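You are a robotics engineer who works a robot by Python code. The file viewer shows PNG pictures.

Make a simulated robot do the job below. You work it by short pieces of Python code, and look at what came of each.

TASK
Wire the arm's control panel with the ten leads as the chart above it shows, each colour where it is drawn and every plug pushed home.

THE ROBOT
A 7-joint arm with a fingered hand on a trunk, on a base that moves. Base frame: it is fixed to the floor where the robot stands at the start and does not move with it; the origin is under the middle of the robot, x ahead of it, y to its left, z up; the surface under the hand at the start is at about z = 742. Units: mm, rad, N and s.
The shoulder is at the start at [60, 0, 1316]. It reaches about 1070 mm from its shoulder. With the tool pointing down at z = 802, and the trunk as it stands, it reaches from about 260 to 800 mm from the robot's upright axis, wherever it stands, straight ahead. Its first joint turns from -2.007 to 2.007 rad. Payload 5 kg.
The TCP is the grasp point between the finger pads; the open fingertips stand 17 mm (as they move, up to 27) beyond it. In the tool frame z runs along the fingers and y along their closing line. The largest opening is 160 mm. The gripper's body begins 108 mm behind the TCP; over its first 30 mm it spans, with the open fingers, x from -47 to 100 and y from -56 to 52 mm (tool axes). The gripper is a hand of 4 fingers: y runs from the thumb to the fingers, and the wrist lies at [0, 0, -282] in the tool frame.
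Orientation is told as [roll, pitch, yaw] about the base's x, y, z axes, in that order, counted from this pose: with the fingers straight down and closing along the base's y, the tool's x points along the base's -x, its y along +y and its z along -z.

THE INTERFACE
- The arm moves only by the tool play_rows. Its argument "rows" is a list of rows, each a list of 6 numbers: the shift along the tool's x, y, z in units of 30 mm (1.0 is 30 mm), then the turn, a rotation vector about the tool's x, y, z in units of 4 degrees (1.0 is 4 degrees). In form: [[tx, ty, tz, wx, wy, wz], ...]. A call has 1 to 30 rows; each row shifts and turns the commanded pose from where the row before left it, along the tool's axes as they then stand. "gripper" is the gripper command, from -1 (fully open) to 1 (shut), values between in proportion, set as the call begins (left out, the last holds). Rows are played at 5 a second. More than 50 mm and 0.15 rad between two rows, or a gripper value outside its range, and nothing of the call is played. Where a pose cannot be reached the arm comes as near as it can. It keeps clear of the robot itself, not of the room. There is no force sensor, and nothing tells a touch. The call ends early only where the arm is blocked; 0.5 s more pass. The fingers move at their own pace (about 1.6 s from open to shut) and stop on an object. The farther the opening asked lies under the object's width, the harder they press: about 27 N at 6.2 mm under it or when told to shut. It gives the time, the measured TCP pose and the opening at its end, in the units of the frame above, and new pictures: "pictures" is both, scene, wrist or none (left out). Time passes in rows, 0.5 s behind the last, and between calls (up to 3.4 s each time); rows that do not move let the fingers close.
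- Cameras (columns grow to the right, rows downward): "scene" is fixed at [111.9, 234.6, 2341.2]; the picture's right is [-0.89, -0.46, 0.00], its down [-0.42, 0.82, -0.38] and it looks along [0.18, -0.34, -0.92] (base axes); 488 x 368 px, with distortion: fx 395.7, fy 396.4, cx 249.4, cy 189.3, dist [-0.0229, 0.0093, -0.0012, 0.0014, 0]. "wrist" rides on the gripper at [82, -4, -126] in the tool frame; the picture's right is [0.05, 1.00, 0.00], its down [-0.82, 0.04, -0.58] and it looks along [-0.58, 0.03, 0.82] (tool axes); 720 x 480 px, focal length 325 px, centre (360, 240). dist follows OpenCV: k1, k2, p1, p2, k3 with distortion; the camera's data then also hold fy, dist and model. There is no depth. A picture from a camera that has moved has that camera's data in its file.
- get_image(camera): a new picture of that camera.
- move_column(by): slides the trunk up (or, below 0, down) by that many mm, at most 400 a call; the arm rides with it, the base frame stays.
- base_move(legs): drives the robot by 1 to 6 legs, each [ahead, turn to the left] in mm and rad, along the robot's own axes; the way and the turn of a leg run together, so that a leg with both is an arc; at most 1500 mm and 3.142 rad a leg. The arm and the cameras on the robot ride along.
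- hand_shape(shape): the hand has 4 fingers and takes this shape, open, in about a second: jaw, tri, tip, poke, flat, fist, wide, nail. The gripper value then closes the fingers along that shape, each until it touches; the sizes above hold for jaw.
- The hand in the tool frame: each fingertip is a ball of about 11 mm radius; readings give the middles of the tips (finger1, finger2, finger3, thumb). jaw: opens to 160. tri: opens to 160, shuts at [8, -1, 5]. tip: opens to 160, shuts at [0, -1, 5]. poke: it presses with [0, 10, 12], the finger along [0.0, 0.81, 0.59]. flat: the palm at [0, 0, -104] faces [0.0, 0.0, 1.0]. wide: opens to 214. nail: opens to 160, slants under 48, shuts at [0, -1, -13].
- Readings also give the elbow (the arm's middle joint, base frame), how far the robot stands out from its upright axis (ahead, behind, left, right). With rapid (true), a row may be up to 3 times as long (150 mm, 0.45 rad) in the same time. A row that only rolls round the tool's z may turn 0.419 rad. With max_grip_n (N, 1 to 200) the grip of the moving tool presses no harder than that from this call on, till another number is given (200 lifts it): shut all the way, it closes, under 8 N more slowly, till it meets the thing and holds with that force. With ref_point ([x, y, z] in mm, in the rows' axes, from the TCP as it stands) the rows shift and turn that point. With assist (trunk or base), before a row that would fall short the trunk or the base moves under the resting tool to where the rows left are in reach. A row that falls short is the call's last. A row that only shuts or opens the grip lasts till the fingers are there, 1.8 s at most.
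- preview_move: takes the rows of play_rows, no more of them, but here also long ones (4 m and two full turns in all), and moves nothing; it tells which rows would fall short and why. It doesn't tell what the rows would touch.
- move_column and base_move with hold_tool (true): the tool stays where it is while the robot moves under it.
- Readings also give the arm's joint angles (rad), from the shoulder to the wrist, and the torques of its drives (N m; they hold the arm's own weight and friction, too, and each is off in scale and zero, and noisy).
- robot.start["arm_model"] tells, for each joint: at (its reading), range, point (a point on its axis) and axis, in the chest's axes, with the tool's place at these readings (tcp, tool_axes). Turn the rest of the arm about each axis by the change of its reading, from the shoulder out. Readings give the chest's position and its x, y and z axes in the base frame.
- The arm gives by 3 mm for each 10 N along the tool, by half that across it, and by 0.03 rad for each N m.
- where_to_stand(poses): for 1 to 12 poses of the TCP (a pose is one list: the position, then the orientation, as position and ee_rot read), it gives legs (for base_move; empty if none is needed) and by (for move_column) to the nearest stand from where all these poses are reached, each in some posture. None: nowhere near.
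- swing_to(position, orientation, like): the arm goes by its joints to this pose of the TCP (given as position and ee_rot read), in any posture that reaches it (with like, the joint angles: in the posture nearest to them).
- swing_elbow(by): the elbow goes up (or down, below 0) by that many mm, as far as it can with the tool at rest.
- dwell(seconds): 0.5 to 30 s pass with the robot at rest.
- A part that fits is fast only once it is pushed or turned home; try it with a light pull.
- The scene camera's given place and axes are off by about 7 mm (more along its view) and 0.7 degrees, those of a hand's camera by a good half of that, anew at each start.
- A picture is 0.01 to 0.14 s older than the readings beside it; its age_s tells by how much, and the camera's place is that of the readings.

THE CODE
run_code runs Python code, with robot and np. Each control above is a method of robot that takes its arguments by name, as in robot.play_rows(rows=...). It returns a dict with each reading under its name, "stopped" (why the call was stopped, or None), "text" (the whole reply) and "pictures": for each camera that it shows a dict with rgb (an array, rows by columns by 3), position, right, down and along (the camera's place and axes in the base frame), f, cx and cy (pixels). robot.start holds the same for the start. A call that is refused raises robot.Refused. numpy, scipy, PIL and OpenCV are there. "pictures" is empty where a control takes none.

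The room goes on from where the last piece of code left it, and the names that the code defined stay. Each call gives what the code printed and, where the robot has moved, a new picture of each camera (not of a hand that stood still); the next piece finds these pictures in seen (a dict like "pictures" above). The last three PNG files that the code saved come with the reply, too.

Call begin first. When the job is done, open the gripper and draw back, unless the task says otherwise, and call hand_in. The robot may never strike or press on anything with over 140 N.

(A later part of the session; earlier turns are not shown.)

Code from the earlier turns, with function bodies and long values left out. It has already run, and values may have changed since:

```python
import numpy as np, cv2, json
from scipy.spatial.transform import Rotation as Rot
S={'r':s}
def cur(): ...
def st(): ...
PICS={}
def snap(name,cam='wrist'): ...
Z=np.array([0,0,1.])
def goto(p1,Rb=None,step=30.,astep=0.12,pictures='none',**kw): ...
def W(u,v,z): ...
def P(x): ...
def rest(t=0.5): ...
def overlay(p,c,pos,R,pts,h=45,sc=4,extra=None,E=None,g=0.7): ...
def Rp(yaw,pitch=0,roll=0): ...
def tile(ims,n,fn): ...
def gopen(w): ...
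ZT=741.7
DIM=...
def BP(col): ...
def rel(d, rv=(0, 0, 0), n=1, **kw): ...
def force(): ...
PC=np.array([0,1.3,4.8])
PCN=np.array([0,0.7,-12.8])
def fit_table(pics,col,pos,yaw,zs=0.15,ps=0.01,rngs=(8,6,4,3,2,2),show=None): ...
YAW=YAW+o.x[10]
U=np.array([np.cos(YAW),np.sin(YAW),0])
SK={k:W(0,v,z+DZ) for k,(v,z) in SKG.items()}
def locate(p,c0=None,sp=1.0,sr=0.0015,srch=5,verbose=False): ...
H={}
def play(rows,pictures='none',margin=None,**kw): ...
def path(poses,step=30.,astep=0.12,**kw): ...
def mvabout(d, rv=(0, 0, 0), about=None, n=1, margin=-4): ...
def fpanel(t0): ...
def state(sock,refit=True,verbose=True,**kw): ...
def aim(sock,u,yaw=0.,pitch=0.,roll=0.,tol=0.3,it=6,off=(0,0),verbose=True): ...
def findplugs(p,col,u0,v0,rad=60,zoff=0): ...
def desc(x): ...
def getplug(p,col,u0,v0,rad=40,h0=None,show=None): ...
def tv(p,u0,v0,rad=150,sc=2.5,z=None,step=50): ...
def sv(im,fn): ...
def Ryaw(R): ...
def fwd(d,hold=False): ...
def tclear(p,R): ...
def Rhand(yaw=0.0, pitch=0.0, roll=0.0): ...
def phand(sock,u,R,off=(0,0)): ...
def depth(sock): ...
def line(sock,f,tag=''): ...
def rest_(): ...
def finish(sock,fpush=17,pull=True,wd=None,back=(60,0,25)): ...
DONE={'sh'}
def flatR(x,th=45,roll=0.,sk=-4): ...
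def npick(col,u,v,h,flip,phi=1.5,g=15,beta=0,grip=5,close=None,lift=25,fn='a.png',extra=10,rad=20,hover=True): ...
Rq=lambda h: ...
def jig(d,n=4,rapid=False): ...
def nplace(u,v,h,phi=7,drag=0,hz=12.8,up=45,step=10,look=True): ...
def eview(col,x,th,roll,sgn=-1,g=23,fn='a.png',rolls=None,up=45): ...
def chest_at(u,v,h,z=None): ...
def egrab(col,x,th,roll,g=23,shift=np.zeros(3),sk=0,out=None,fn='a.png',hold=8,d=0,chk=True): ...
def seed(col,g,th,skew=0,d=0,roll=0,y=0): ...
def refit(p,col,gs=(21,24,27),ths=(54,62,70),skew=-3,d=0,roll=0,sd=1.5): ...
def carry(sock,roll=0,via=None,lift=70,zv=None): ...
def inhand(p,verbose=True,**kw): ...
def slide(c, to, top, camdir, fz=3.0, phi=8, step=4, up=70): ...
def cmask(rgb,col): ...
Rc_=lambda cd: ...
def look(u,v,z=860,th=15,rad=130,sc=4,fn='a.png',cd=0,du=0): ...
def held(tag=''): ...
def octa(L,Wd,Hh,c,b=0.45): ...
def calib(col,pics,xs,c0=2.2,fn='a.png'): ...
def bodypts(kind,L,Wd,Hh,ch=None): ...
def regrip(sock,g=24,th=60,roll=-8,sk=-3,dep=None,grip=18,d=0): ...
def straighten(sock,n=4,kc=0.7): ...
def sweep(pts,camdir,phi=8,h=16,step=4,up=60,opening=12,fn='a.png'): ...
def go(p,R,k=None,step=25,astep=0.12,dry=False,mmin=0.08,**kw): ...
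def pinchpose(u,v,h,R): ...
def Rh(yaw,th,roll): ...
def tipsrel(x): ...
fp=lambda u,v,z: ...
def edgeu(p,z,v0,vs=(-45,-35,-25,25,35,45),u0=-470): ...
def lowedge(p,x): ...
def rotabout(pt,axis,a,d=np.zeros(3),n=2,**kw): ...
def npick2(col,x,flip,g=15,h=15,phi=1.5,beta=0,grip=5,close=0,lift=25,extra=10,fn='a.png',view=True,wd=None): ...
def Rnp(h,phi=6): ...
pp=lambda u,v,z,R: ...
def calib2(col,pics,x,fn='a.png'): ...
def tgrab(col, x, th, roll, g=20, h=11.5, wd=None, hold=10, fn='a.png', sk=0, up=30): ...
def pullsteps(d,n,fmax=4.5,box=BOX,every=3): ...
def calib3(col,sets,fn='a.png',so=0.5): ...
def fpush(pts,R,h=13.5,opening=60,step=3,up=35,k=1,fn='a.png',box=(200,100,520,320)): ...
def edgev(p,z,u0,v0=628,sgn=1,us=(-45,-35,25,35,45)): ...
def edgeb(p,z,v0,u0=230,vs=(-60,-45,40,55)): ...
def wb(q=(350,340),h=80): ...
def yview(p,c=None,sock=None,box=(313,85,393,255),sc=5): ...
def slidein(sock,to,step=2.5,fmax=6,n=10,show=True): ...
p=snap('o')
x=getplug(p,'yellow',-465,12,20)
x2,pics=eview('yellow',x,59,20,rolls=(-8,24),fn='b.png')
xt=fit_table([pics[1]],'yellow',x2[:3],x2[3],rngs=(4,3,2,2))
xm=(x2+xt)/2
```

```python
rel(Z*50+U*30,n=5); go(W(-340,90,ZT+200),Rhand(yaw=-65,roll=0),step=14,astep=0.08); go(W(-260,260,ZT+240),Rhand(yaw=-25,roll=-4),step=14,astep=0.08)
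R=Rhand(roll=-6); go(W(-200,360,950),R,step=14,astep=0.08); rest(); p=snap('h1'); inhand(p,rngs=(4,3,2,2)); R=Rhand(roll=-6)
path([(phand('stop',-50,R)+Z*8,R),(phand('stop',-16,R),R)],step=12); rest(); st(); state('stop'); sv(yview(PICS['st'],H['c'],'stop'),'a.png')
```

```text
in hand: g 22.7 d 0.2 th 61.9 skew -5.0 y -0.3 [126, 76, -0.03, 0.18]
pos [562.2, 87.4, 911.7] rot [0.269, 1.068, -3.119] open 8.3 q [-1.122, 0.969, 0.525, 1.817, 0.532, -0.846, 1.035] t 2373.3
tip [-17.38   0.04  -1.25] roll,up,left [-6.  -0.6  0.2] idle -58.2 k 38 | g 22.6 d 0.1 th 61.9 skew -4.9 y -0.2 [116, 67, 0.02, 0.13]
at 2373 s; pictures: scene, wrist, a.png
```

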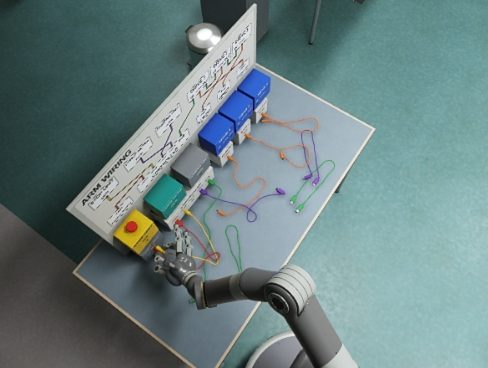

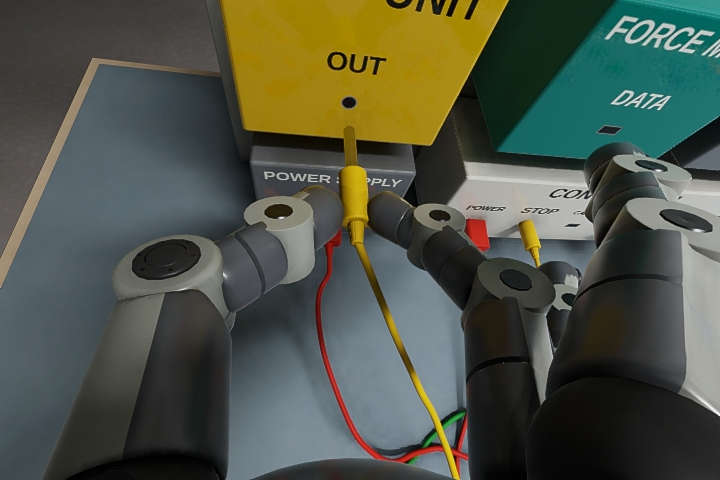

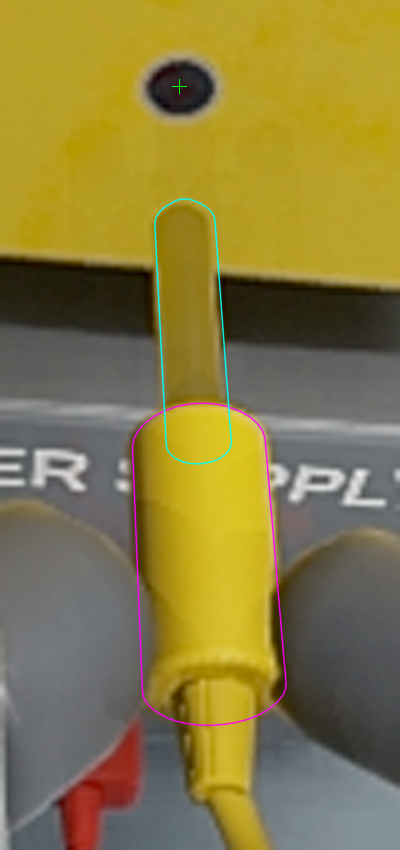

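```python
aim('stop',-4,roll=-6,tol=0.4,it=5); ims=[yview(PICS['st'],H['c'],'stop')]
H['t0']=(force()[1]+(rest(),force()[1])[1])/2
for i in range(10):
    e=H['e']; lat=-0.6*e[1:]*(np.abs(e[1:])>0.3) if e[0]<-0.5 else np.zeros(2)
    mvabout([1.5,*lat],margin=-3); state('stop',verbose=False); f=fpanel(H['t0']); line('stop',f,str(H['fit']['n'])); ims.append(yview(PICS['st'],H['c'],'stop'))
    if depth('stop')>6 or f[0]<-5: break
tile(ims[-5:],5,'a.png')
```

```text
tip [-17.38   0.04  -1.24] roll,up,left [-6.  -0.6  0.2] idle -58.2 k 38 | g 22.6 d 0.1 th 61.9 skew -4.9 y -0.2 [116, 67, 0.01, 0.15]
tip [-3.62  0.37  1.18] roll,up,left [-5.9  0.   0.3] idle -44.5 k 28 | g 22.6 d -0.0 th 61.3 skew -5.0 y -0.3 [115, 67, 0.09, 0.16]
tip [-3.71 -0.29  0.17] roll,up,left [-6.   0.2  0.3] idle -44.6 k 25 | g 22.6 d 0.1 th 61.2 skew -5.0 y -0.3 [115, 66, 0.08, 0.16]
115 dep -2.8 e [-2.5  0.3 -0.3] ang [-5.9  0.3  0.4] idle -43 F [-0.3 -0.1  0.1] | g 22.6 d 0.0 th 61.0 skew -5.0 y -0.3 [115,  0.16
116 dep -1.7 e [-1.5 -0.4  0. ] ang [-6.   0.3  0.4] idle -42 F [-1.5 -0.2  1.2] | g 22.5 d 0.0 th 61.0 skew -5.1 y -0.3 [116,  0.18
114 dep 0.2 e [0.1 0.1 0.2] ang [-6.   0.1  0.4] idle -41 F [-1.6 -0.1  1.3] | g 22.6 d -0.0 th 61.2 skew -5.1 y -0.3 [114, 0.19
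117 dep 1.8 e [1.8 0.  1. ] ang [-6.   1.8  0.3] idle -39 F [ 0.4 -0.2 -0.1] | g 22.6 d -0.2 th 59.6 skew -4.8 y -0.3 [117, 0.21
110 dep 3.7 e [3.  0.1 1.8] ang [-6.   1.8  0.6] idle -38 F [-0.3 -0.2  0.6] | g 22.6 d -0.2 th 59.6 skew -5.1 y -0.3 [110, 0.24
106 dep 5.2 e [4.5 0.2 2.1] ang [-6.   2.3  0.6] idle -36 F [-0.9 -0.1  0.8] | g 22.6 d -0.4 th 59.0 skew -5.0 y -0.3 [106, 0.24
105 dep 11.1 e [ 5.1  2.7 14.2] ang [-6.2 15.7  3.6] idle -34 F [ 2.   0.  -0.8] | g 23.2 d -0.6 th 45.3 skew -6.0 y -0.4 [105, 0.19
at 2379 s; pictures: scene, wrist, a.png
```

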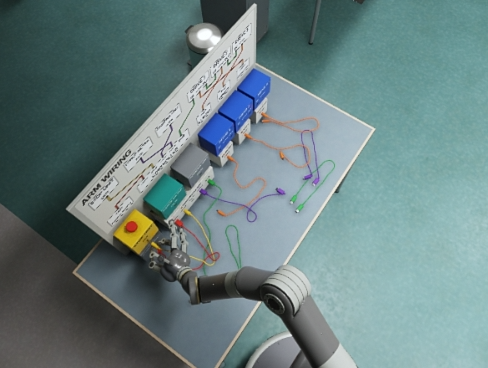

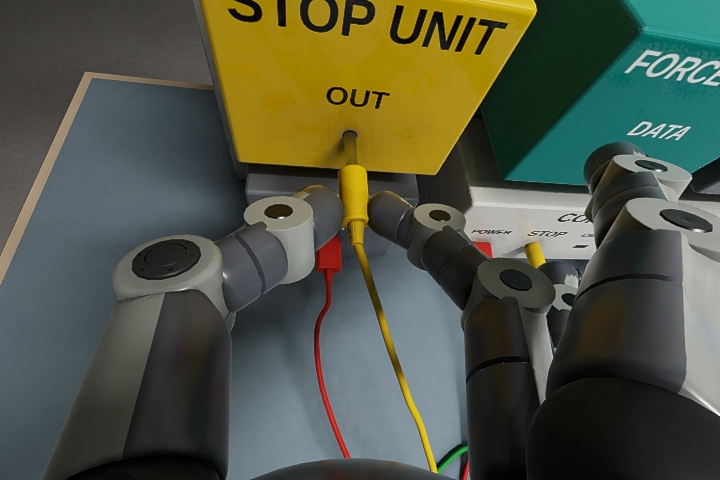

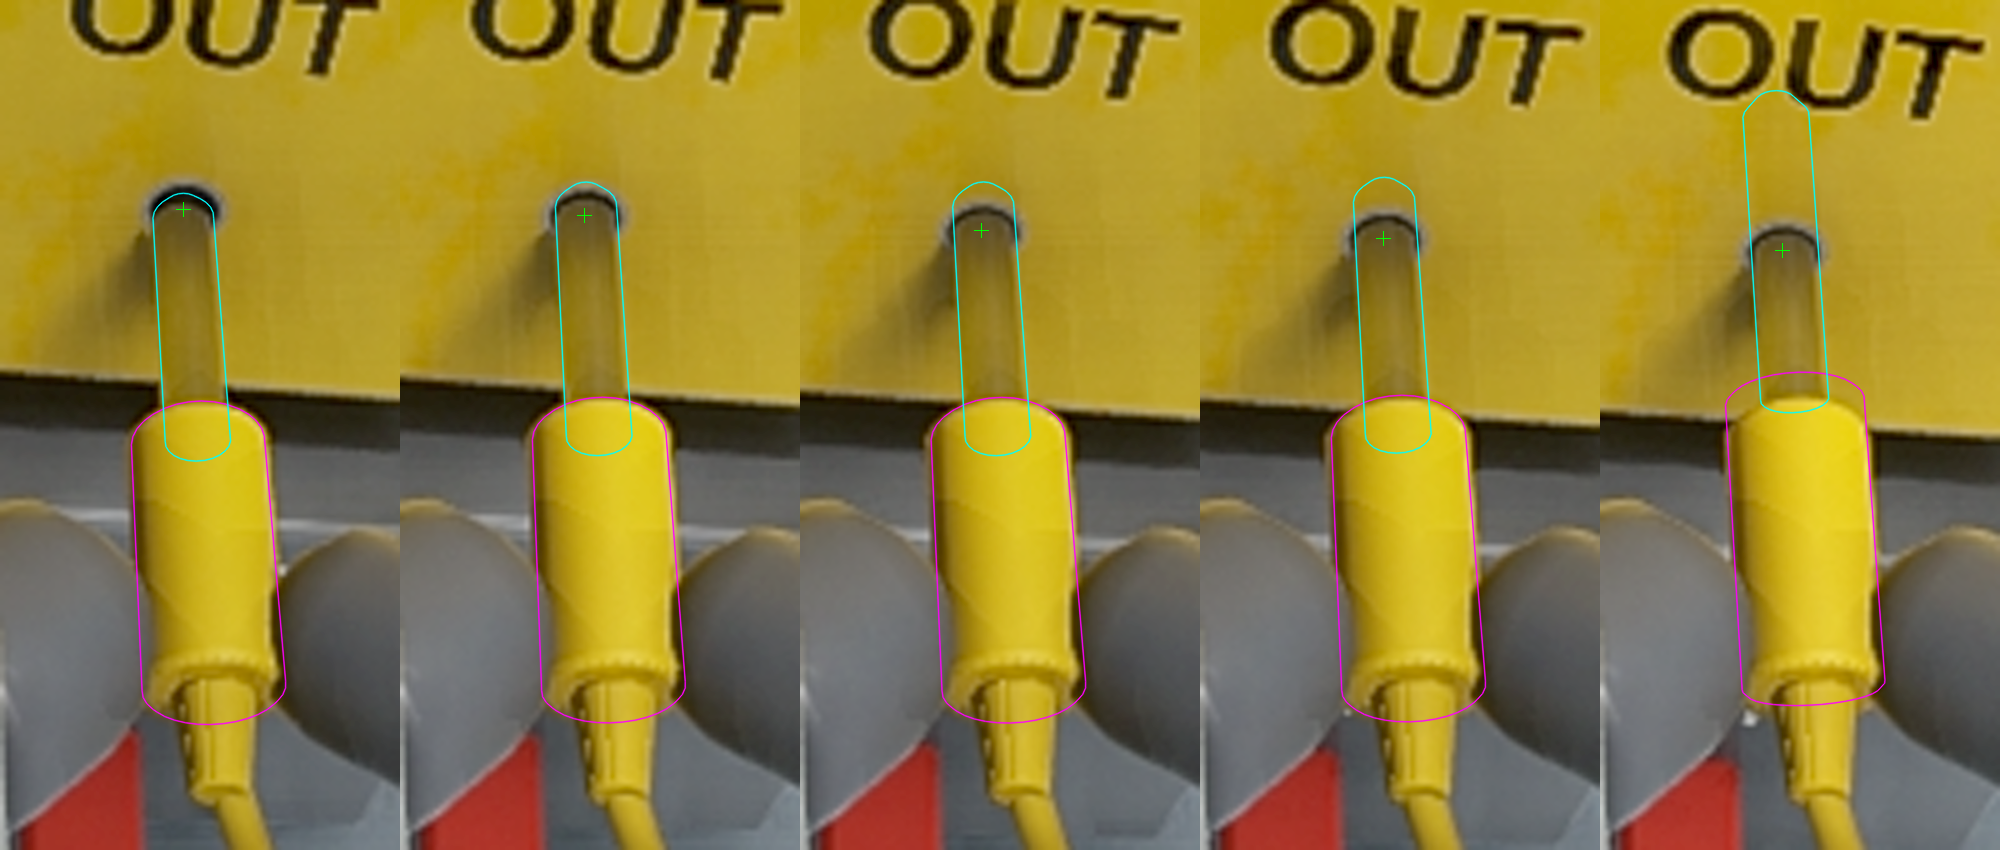

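```python
import inspect
H['hp'],H['hR']=seed('yellow',22.6,60.5,-5,0,0,y=-0.3)
im=state('stop',refit=False)
print(depth('stop'), fpanel(H['t0']))
sv(yview(PICS['st'],H['c'],'stop'),'a.png')
```

```text
tip [ 6.75 -0.28 -0.05] roll,up,left [-7.5  0.9  0.4] idle -34.2 k 27 | g 23.2 d -0.6 th 45.3 skew -6.0 y -0.4 [105, 47, 0.08, 0.19]
6.295415087719579 [ 2.   0.  -0.8]
at 2379 s; pictures: a.png
```

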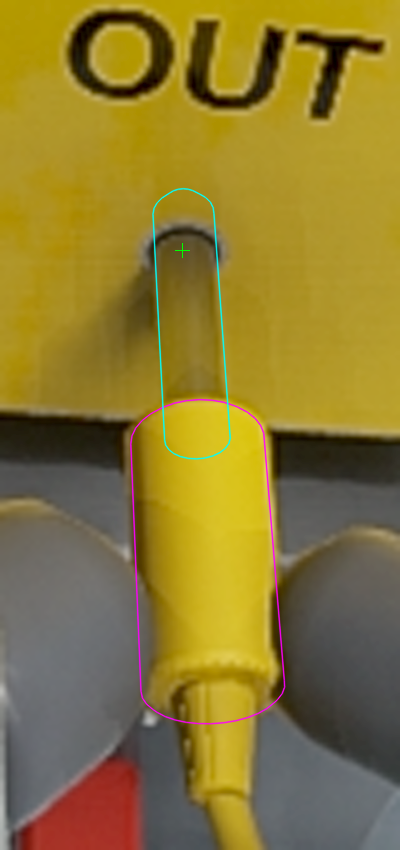

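```python
def ypush(sock,n,step=1.5,fmax=19,tag=''):
    ims=[]; f=fpanel(H['t0'])
    for i in range(n):
        lat=np.clip(0.12*f[1:],-.6,.6)*(np.abs(f[1:])>1.5)
        mvabout([step,*lat],margin=-8); state(sock,refit=False,verbose=False); f=fpanel(H['t0'])
        print('dep %.1f'%depth(sock),H['e'].round(1),f,'open',S['r']['opening'])
        ims.append(yview(PICS['st'],H['c'],sock,sc=3))
        if f[0]<-fmax: break
    tile(ims[-8:],8,'a.png'); return f
play([[0]*6]*2,gripper=1,max_grip_n=17,margin=-8)
state('stop',refit=False); print(fpanel(H['t0']))
ypush('stop',8)
```

```text
tip [ 6.69 -0.17 -0.16] roll,up,left [-7.5  0.9  0.4] idle -31.3 k 23 | g 23.2 d -0.6 th 45.3 skew -6.0 y -0.4 [105, 47, 0.08, 0.19]
[ 0.3 -0.2  0.1]
dep 7.0 [ 7.1 -0.3  0.5] [-1.4  0.   0.8] open 8.4
dep 9.2 [ 9.1 -0.3  0.7] [-0.9  0.3  0.8] open 8.9
dep 9.1 [ 9.5 -0.4  0.1] [-2.3 -0.1  0.4] open 8.8
dep 9.6 [ 9.7 -0.5  0.4] [-3.9 -0.5  0.2] open 8.8
dep 10.1 [10.1 -0.4  0.4] [-5.4  0.3  0.2] open 8.9
dep 11.7 [11.8 -0.5  0.4] [-6.1  0.4 -0.2] open 9.0
dep 11.9 [12.1 -0.4  0.3] [-7.7  0.4 -0.6] open 8.8
dep 13.6 [13.4 -0.3  0.7] [-9.8  0.8  1.9] open 8.8
at 2384 s; pictures: scene, wrist, a.png
```

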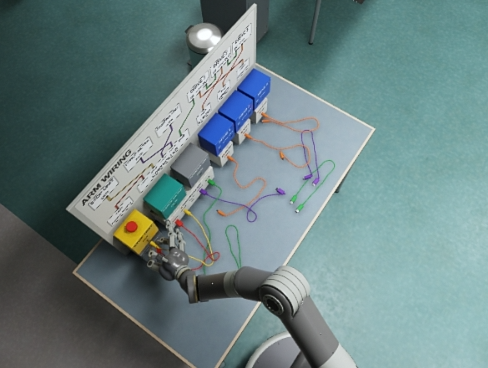

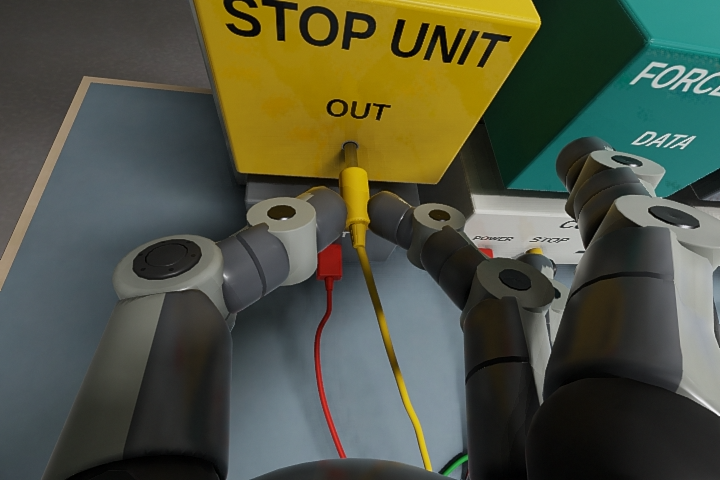

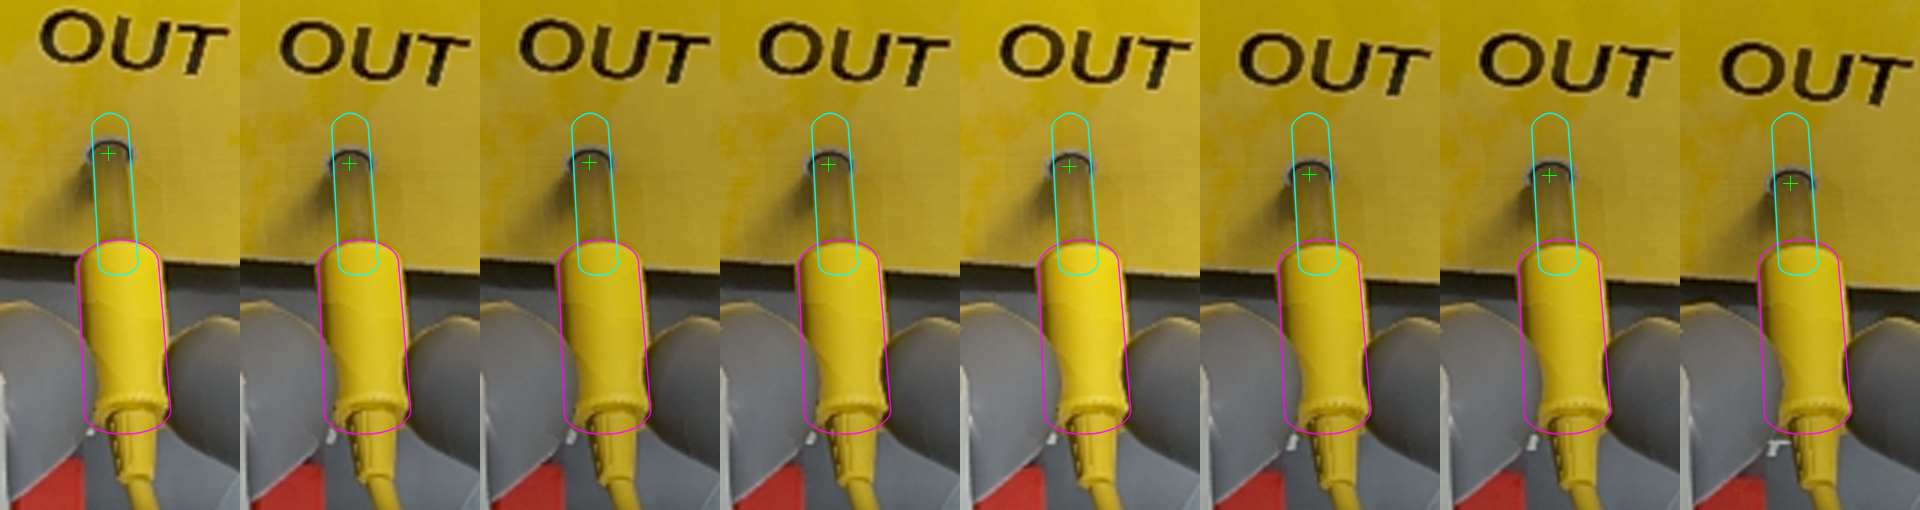

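```python
ypush('stop',8)
```

```text
dep 15.7 [15.5 -0.1  0.8] [-6.8  0.7 -0.1] open 8.8
dep 17.5 [17.1  0.   1. ] [-5.7  0.3 -0.4] open 8.8
dep 18.8 [18.3  0.3  1.1] [-7.9  0.1  0.8] open 8.8
dep 19.0 [18.4  0.4  1.2] [-9.5  0.8 -0.3] open 8.9
dep 20.7 [19.9  0.6  1.4] [-10.7  -0.    0.5] open 8.9
dep 20.9 [20.1  0.6  1.4] [-12.4   0.7   2.2] open 8.9
dep 22.3 [21.5  0.6  1.3] [-15.7   0.7   2.4] open 8.8
dep 26.0 [25.3  0.5  1.3] [-11.2  -0.4   1.4] open 10.3
at 2388 s; pictures: scene, wrist, a.png
```

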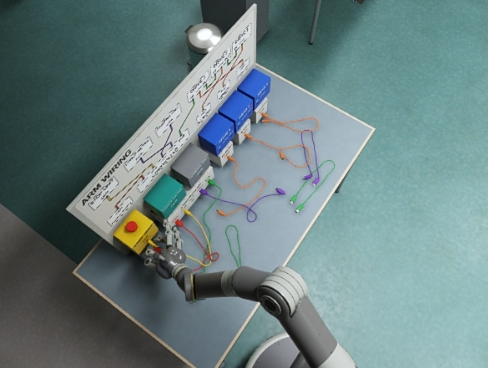

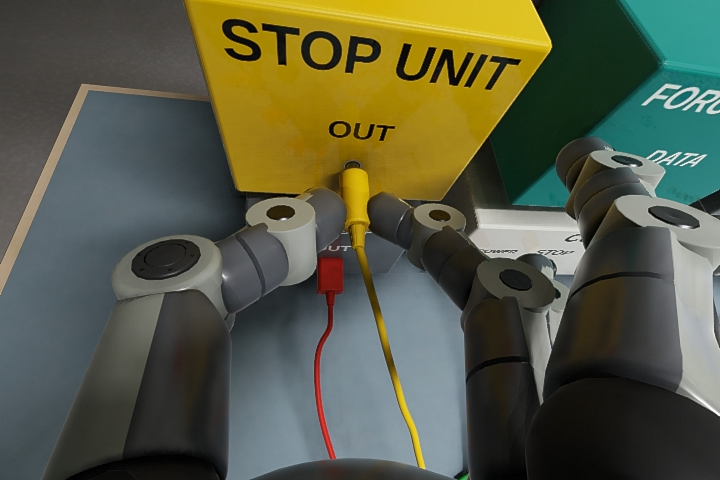

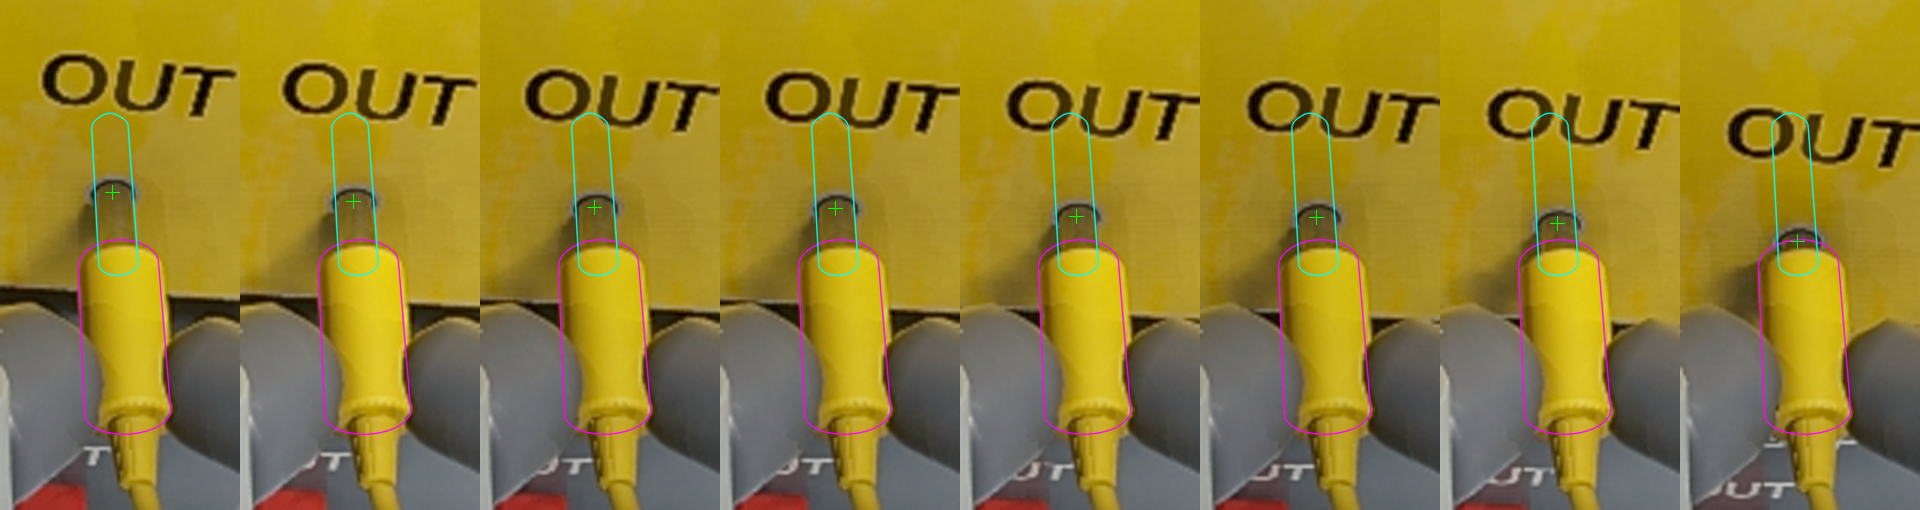

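```python
ypush('stop',7,step=1.4,fmax=20)
```

```text
dep 27.6 [26.6  0.4  1.5] [-9.9 -0.1  0.4] open 10.4
dep 30.1 [29.2  0.3  1.6] [-7.8  0.2 -0.9] open 10.4
dep 31.1 [30.   0.3  1.8] [-10.    0.4  -0.1] open 10.4
dep 32.6 [31.5  0.2  1.7] [-12.1   0.6   0.3] open 10.4
dep 32.7 [31.7  0.3  1.7] [-13.9   0.9  -0.1] open 10.7
dep 32.8 [31.9  0.3  1.5] [-15.8   1.6   0.7] open 10.8
dep 33.3 [32.5  0.4  1.5] [-14.7   1.3  -0.3] open 11.7
at 2392 s; pictures: scene, wrist, a.png
```

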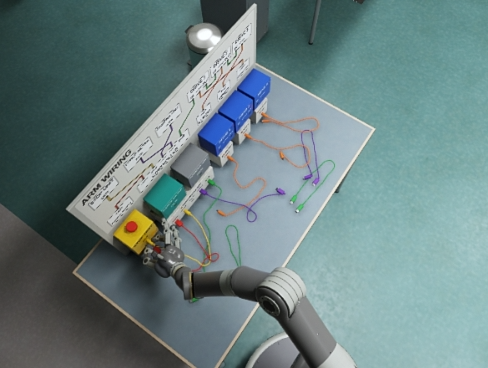

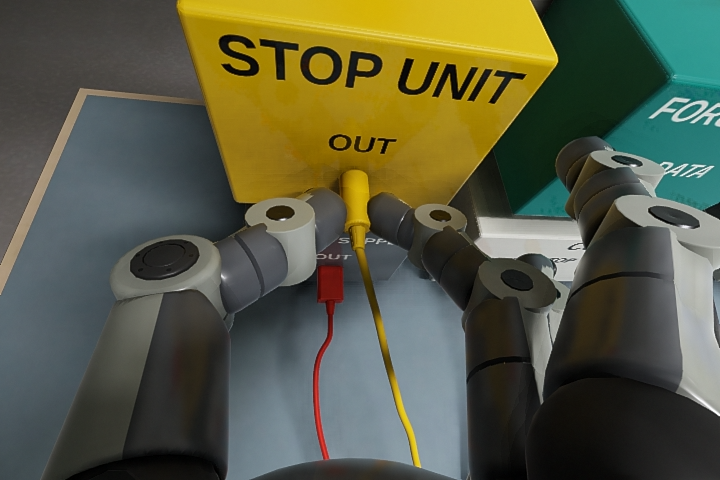

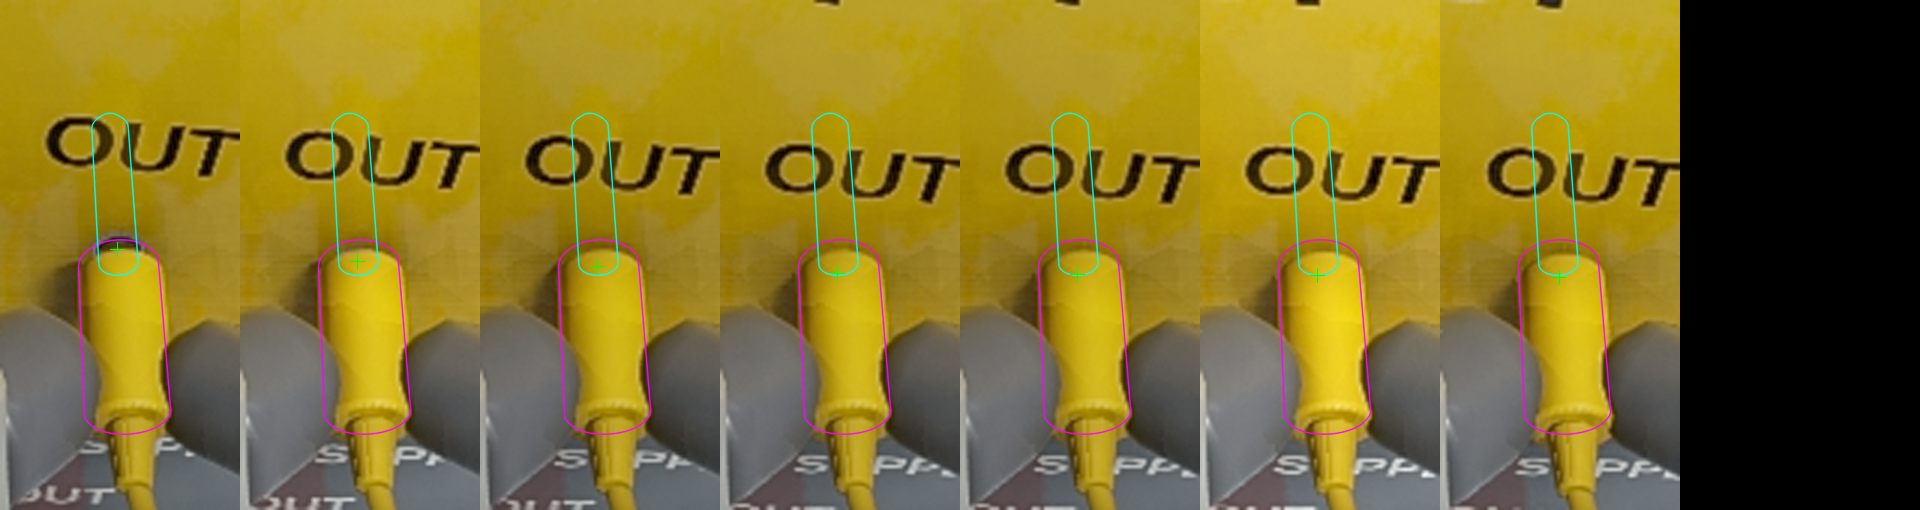

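```python
sock='stop'; ims=[]
def stp(d,tag):
    mvabout([d,0,0],margin=-8); state(sock,refit=False,verbose=False); f=fpanel(H['t0']); print(tag,'dep %.1f'%depth(sock),f,S['r']['opening']); ims.append(yview(PICS['st'],H['c'],sock,sc=3)); return f
f=stp(-6,'ease')
for i in range(4):
    f=stp(-1.5,'pull')
    if f[0]>3.5: break
f=stp(4,'re'); f=stp(4,'re'); f=stp(2,'re'); f=stp(-5,'ease')
tile(ims[-8:],8,'a.png')
```

```text
ease dep 32.8 [-4.7  0.8 -0.9] 11.2
pull dep 32.8 [-0.5  0.4 -1.8] 11.1
pull dep 32.2 [ 1.2  1.1 -1.1] 10.0
pull dep 31.5 [1.4 1.7 1.3] 8.4
pull dep 31.6 [ 5.5  1.7 -0.4] 8.4
re dep 31.7 [ 0.8  1.6 -1.3] 9.4
re dep 32.3 [-9.6  1.5  0.6] 9.3
re dep 32.6 [-14.5   1.2   1.6] 10.1
ease dep 32.2 [-5.7  2.   0.9] 10.2
at 2397 s; pictures: scene, wrist, a.png
```

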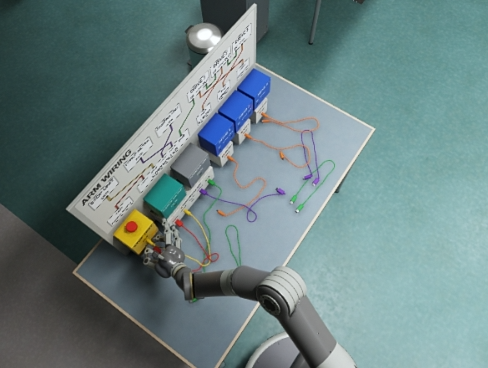

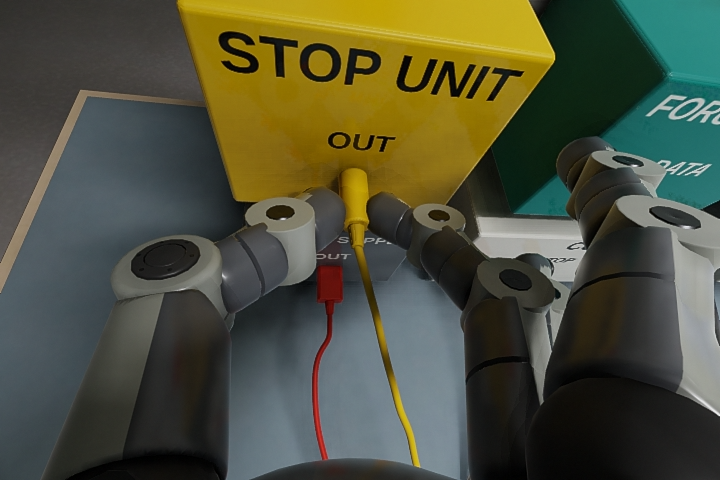

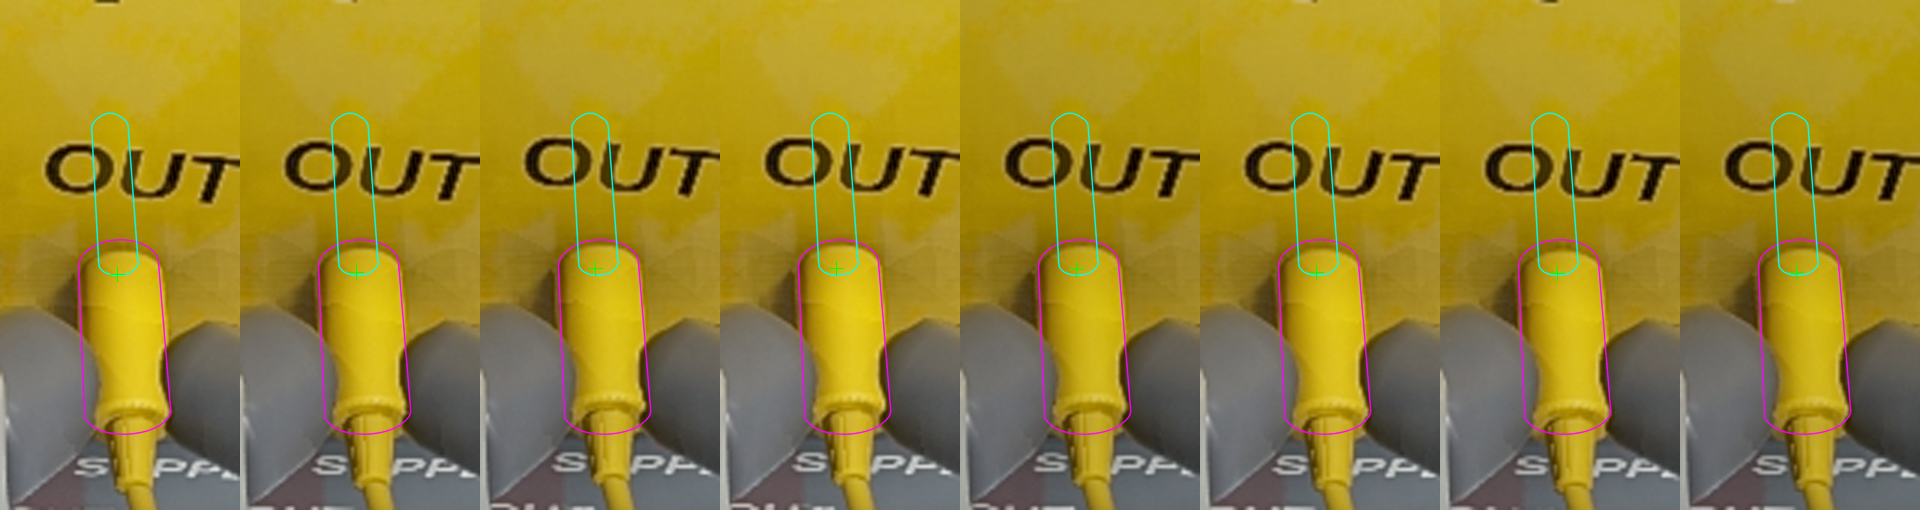

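```python
f=stp(-2,'ease')
play([[0]*6],gripper=gopen(13+12),margin=-8); R=cur()[1]; upv=H['Rw'][:,2]
goto(cur()[0]-U*12+upv*14,R,8,margin=-8)
p=snap('rel'); c,k=locate(p)
goto(cur()[0]-U*60+Z*25,R,15,margin=-8); rest()
DONE.add('stop')
def homeview(p,c,sock,col,h=40,sc=6,roll=0):
    L=DIM[col][4]
    return overlay(p,c,SK[sock],Rp(YAW)@Rot.from_euler('x',np.radians(roll)).as_matrix(),BP(col),h=h,sc=sc)
p2=snap('rel2'); c2,k=locate(p2)
tile([homeview(p,c,'stop','yellow'),homeview(p2,c2,'stop','yellow')],2,'a.png')
import types
names=[k for k,v in globals().items() if isinstance(v,types.FunctionType)]
print(names)
```

```text
ease dep 32.0 [ 0.2  1.2 -0.4] 10.1
['rpy2R', 'R2rpy', 'ray', 'onplane', 'proj', 'tri', 'upd', 'cur', 'mkrows', 'play', 'goto', 'prev', 'st', 'snap', 'save', 'F', 'T', 'rod', 'chest', 'fk', 'ik', 'Rfront', 'Rback', 'base', 'wrap', 'drive', 'swing', 'W', 'P', 'least_squares', 'camR', 'cam', 'pj', 'bp', 'rect', 'findsock', 'collect', 'BA', 'rest', 'crop', 'gam', 'chroma', 'bodypts', 'hullsamples', 'edges', 'fitplug', 'overlay', 'Rp', 'tile', 'model', 'Rg', 'tips', 'gopen', 'path', 'Rc', 'BP', 'fit_table', 'guess', 'grasp_pose', 'Rq', 'rel', 'force', 'Rn', 'npose', 'extf', 'pinch', 'touchdown', 'nailpick', 'Rt', 'tpose', 'fit_free', 'tri2', 'scv', 'wv', 'intr', 'Rd', 'stand', 'turn', 'fit_hand', 'Ro', 'spin', 'BA2', 'gray', 'build', 'rectg', 'addpat', 'locate', 'meas', 'hyaw', 'wsum', 'turnto', 'deg', 'dpick', 'inhand', 'ringp', 'tippts', 'hullsamples2', 'clearance', 'gripgeo', 'toolpose', 'state', 'mvabout', 'aim', 'ruler', 'fpanel', 'grippt', 'Rf', 'Rflip', 'cpose', 'ends2x', 'Ri', 'cmask', 'topview', 'findplugs', 'desc', 'getplug', 'tv', 'sv', 'ik6', 'qnow', 'solutions', 'margin', 'interp', 'simq', 'jclear', 'reset', 'Rz', 'Ryaw', 'turnposes', 'go',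 'fwd', 'nailplace', 'sethand', 'tclear', 'Rhand', 'phand', 'depth', 'line', 'enter', 'press', 'rest_', 'finish', 'flatR', 'npick', 'jig', 'nplace', 'eview', 'chest_at', 'egrab', 'seed', 'refit', 'carry', '_inhand', 'slide', 'Rc_', 'look', 'held', '_bodypts', 'octa', 'calib', 'regrip', 'straighten', 'sweep', '_go', 'pinchpose', 'Rh', 'tipsrel', 'fp', 'edgeu', 'lowedge', 'rotabout', 'npick2', 'Rnp', 'pp', 'calib2', 'tgrab', 'pullsteps', 'calib3', 'fpush', 'edgev', 'edgeb', 'wb', 'yview', 'slidein', 'ypush', 'stp', 'homeview']
at 2402 s; pictures: scene, wrist, a.png
```

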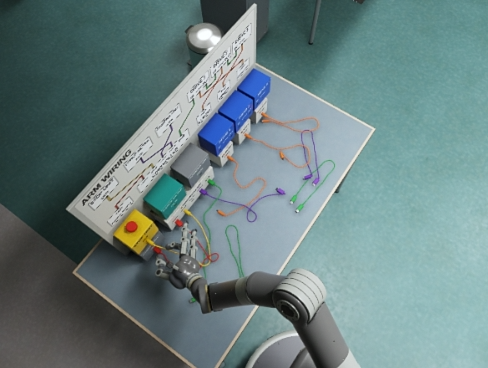

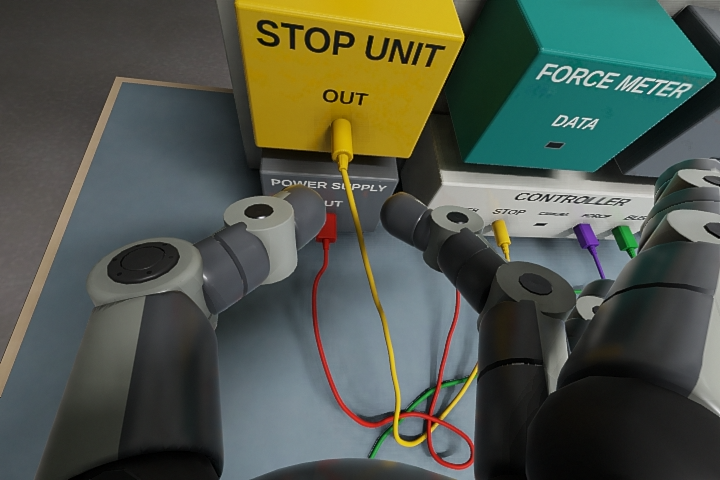

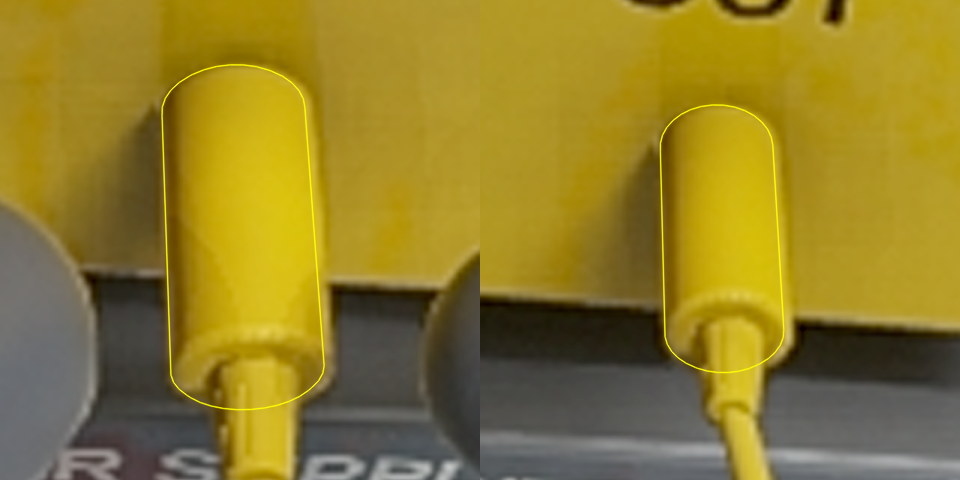

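```python
print(PC,PCN,SK['cc'],P(SK['cc']))
```

```text
[0.  1.3 4.8] [  0.    0.7 -12.8] [ 602.88 -171.38  787.73] [  0.   110.   787.73]
at 2402 s; pictures: none, as the robot has not moved
```

```python
go(W(-300,300,1000),Rh(0,42,0),gripper=-1); rest(); p1=snap('o1')
fwd(330); rest(); p2=snap('o2'); st(); print(P(cur()[0]))
fwd(330); rest(); p3=snap('o3'); st(); print(P(cur()[0]))
sv(tv(p1,-230,300,260,1.9),'a.png'); sv(tv(p2,-230,-30,260,1.9),'b.png'); sv(tv(p3,-230,-360,260,1.9),'c.png')
```

```text
posture differs [-0.68  0.33  0.68  2.34  0.35 -0.23  1.02] {'q': array([-1.12,  0.28,  0.21,  2.34, -0.28, -0.24,  1.73]), 'margin': np.float64(0.22), 'q6min': np.float64(0.24), 'err': np.float64(0.001)}
base [-854.87  144.62] -90.5 None []
pos [284.2, -272.6, 1001.4] rot [0.062, 0.731, 3.007] open 158.6 q [-0.686, 0.333, 0.679, 2.339, 0.358, -0.225, 1.018] t 2407.4
[-302.68  -32.08 1001.4 ]
base [-851.69 -182.58] -90.2 None []
pos [240.3, -595.7, 1000.8] rot [0.061, 0.731, 3.011] open 158.6 q [-0.686, 0.333, 0.679, 2.339, 0.358, -0.225, 1.018] t 2410.4
[-303.88 -358.15 1000.8 ]
at 2410 s; pictures: scene, wrist, a.png, b.png, c.png
```

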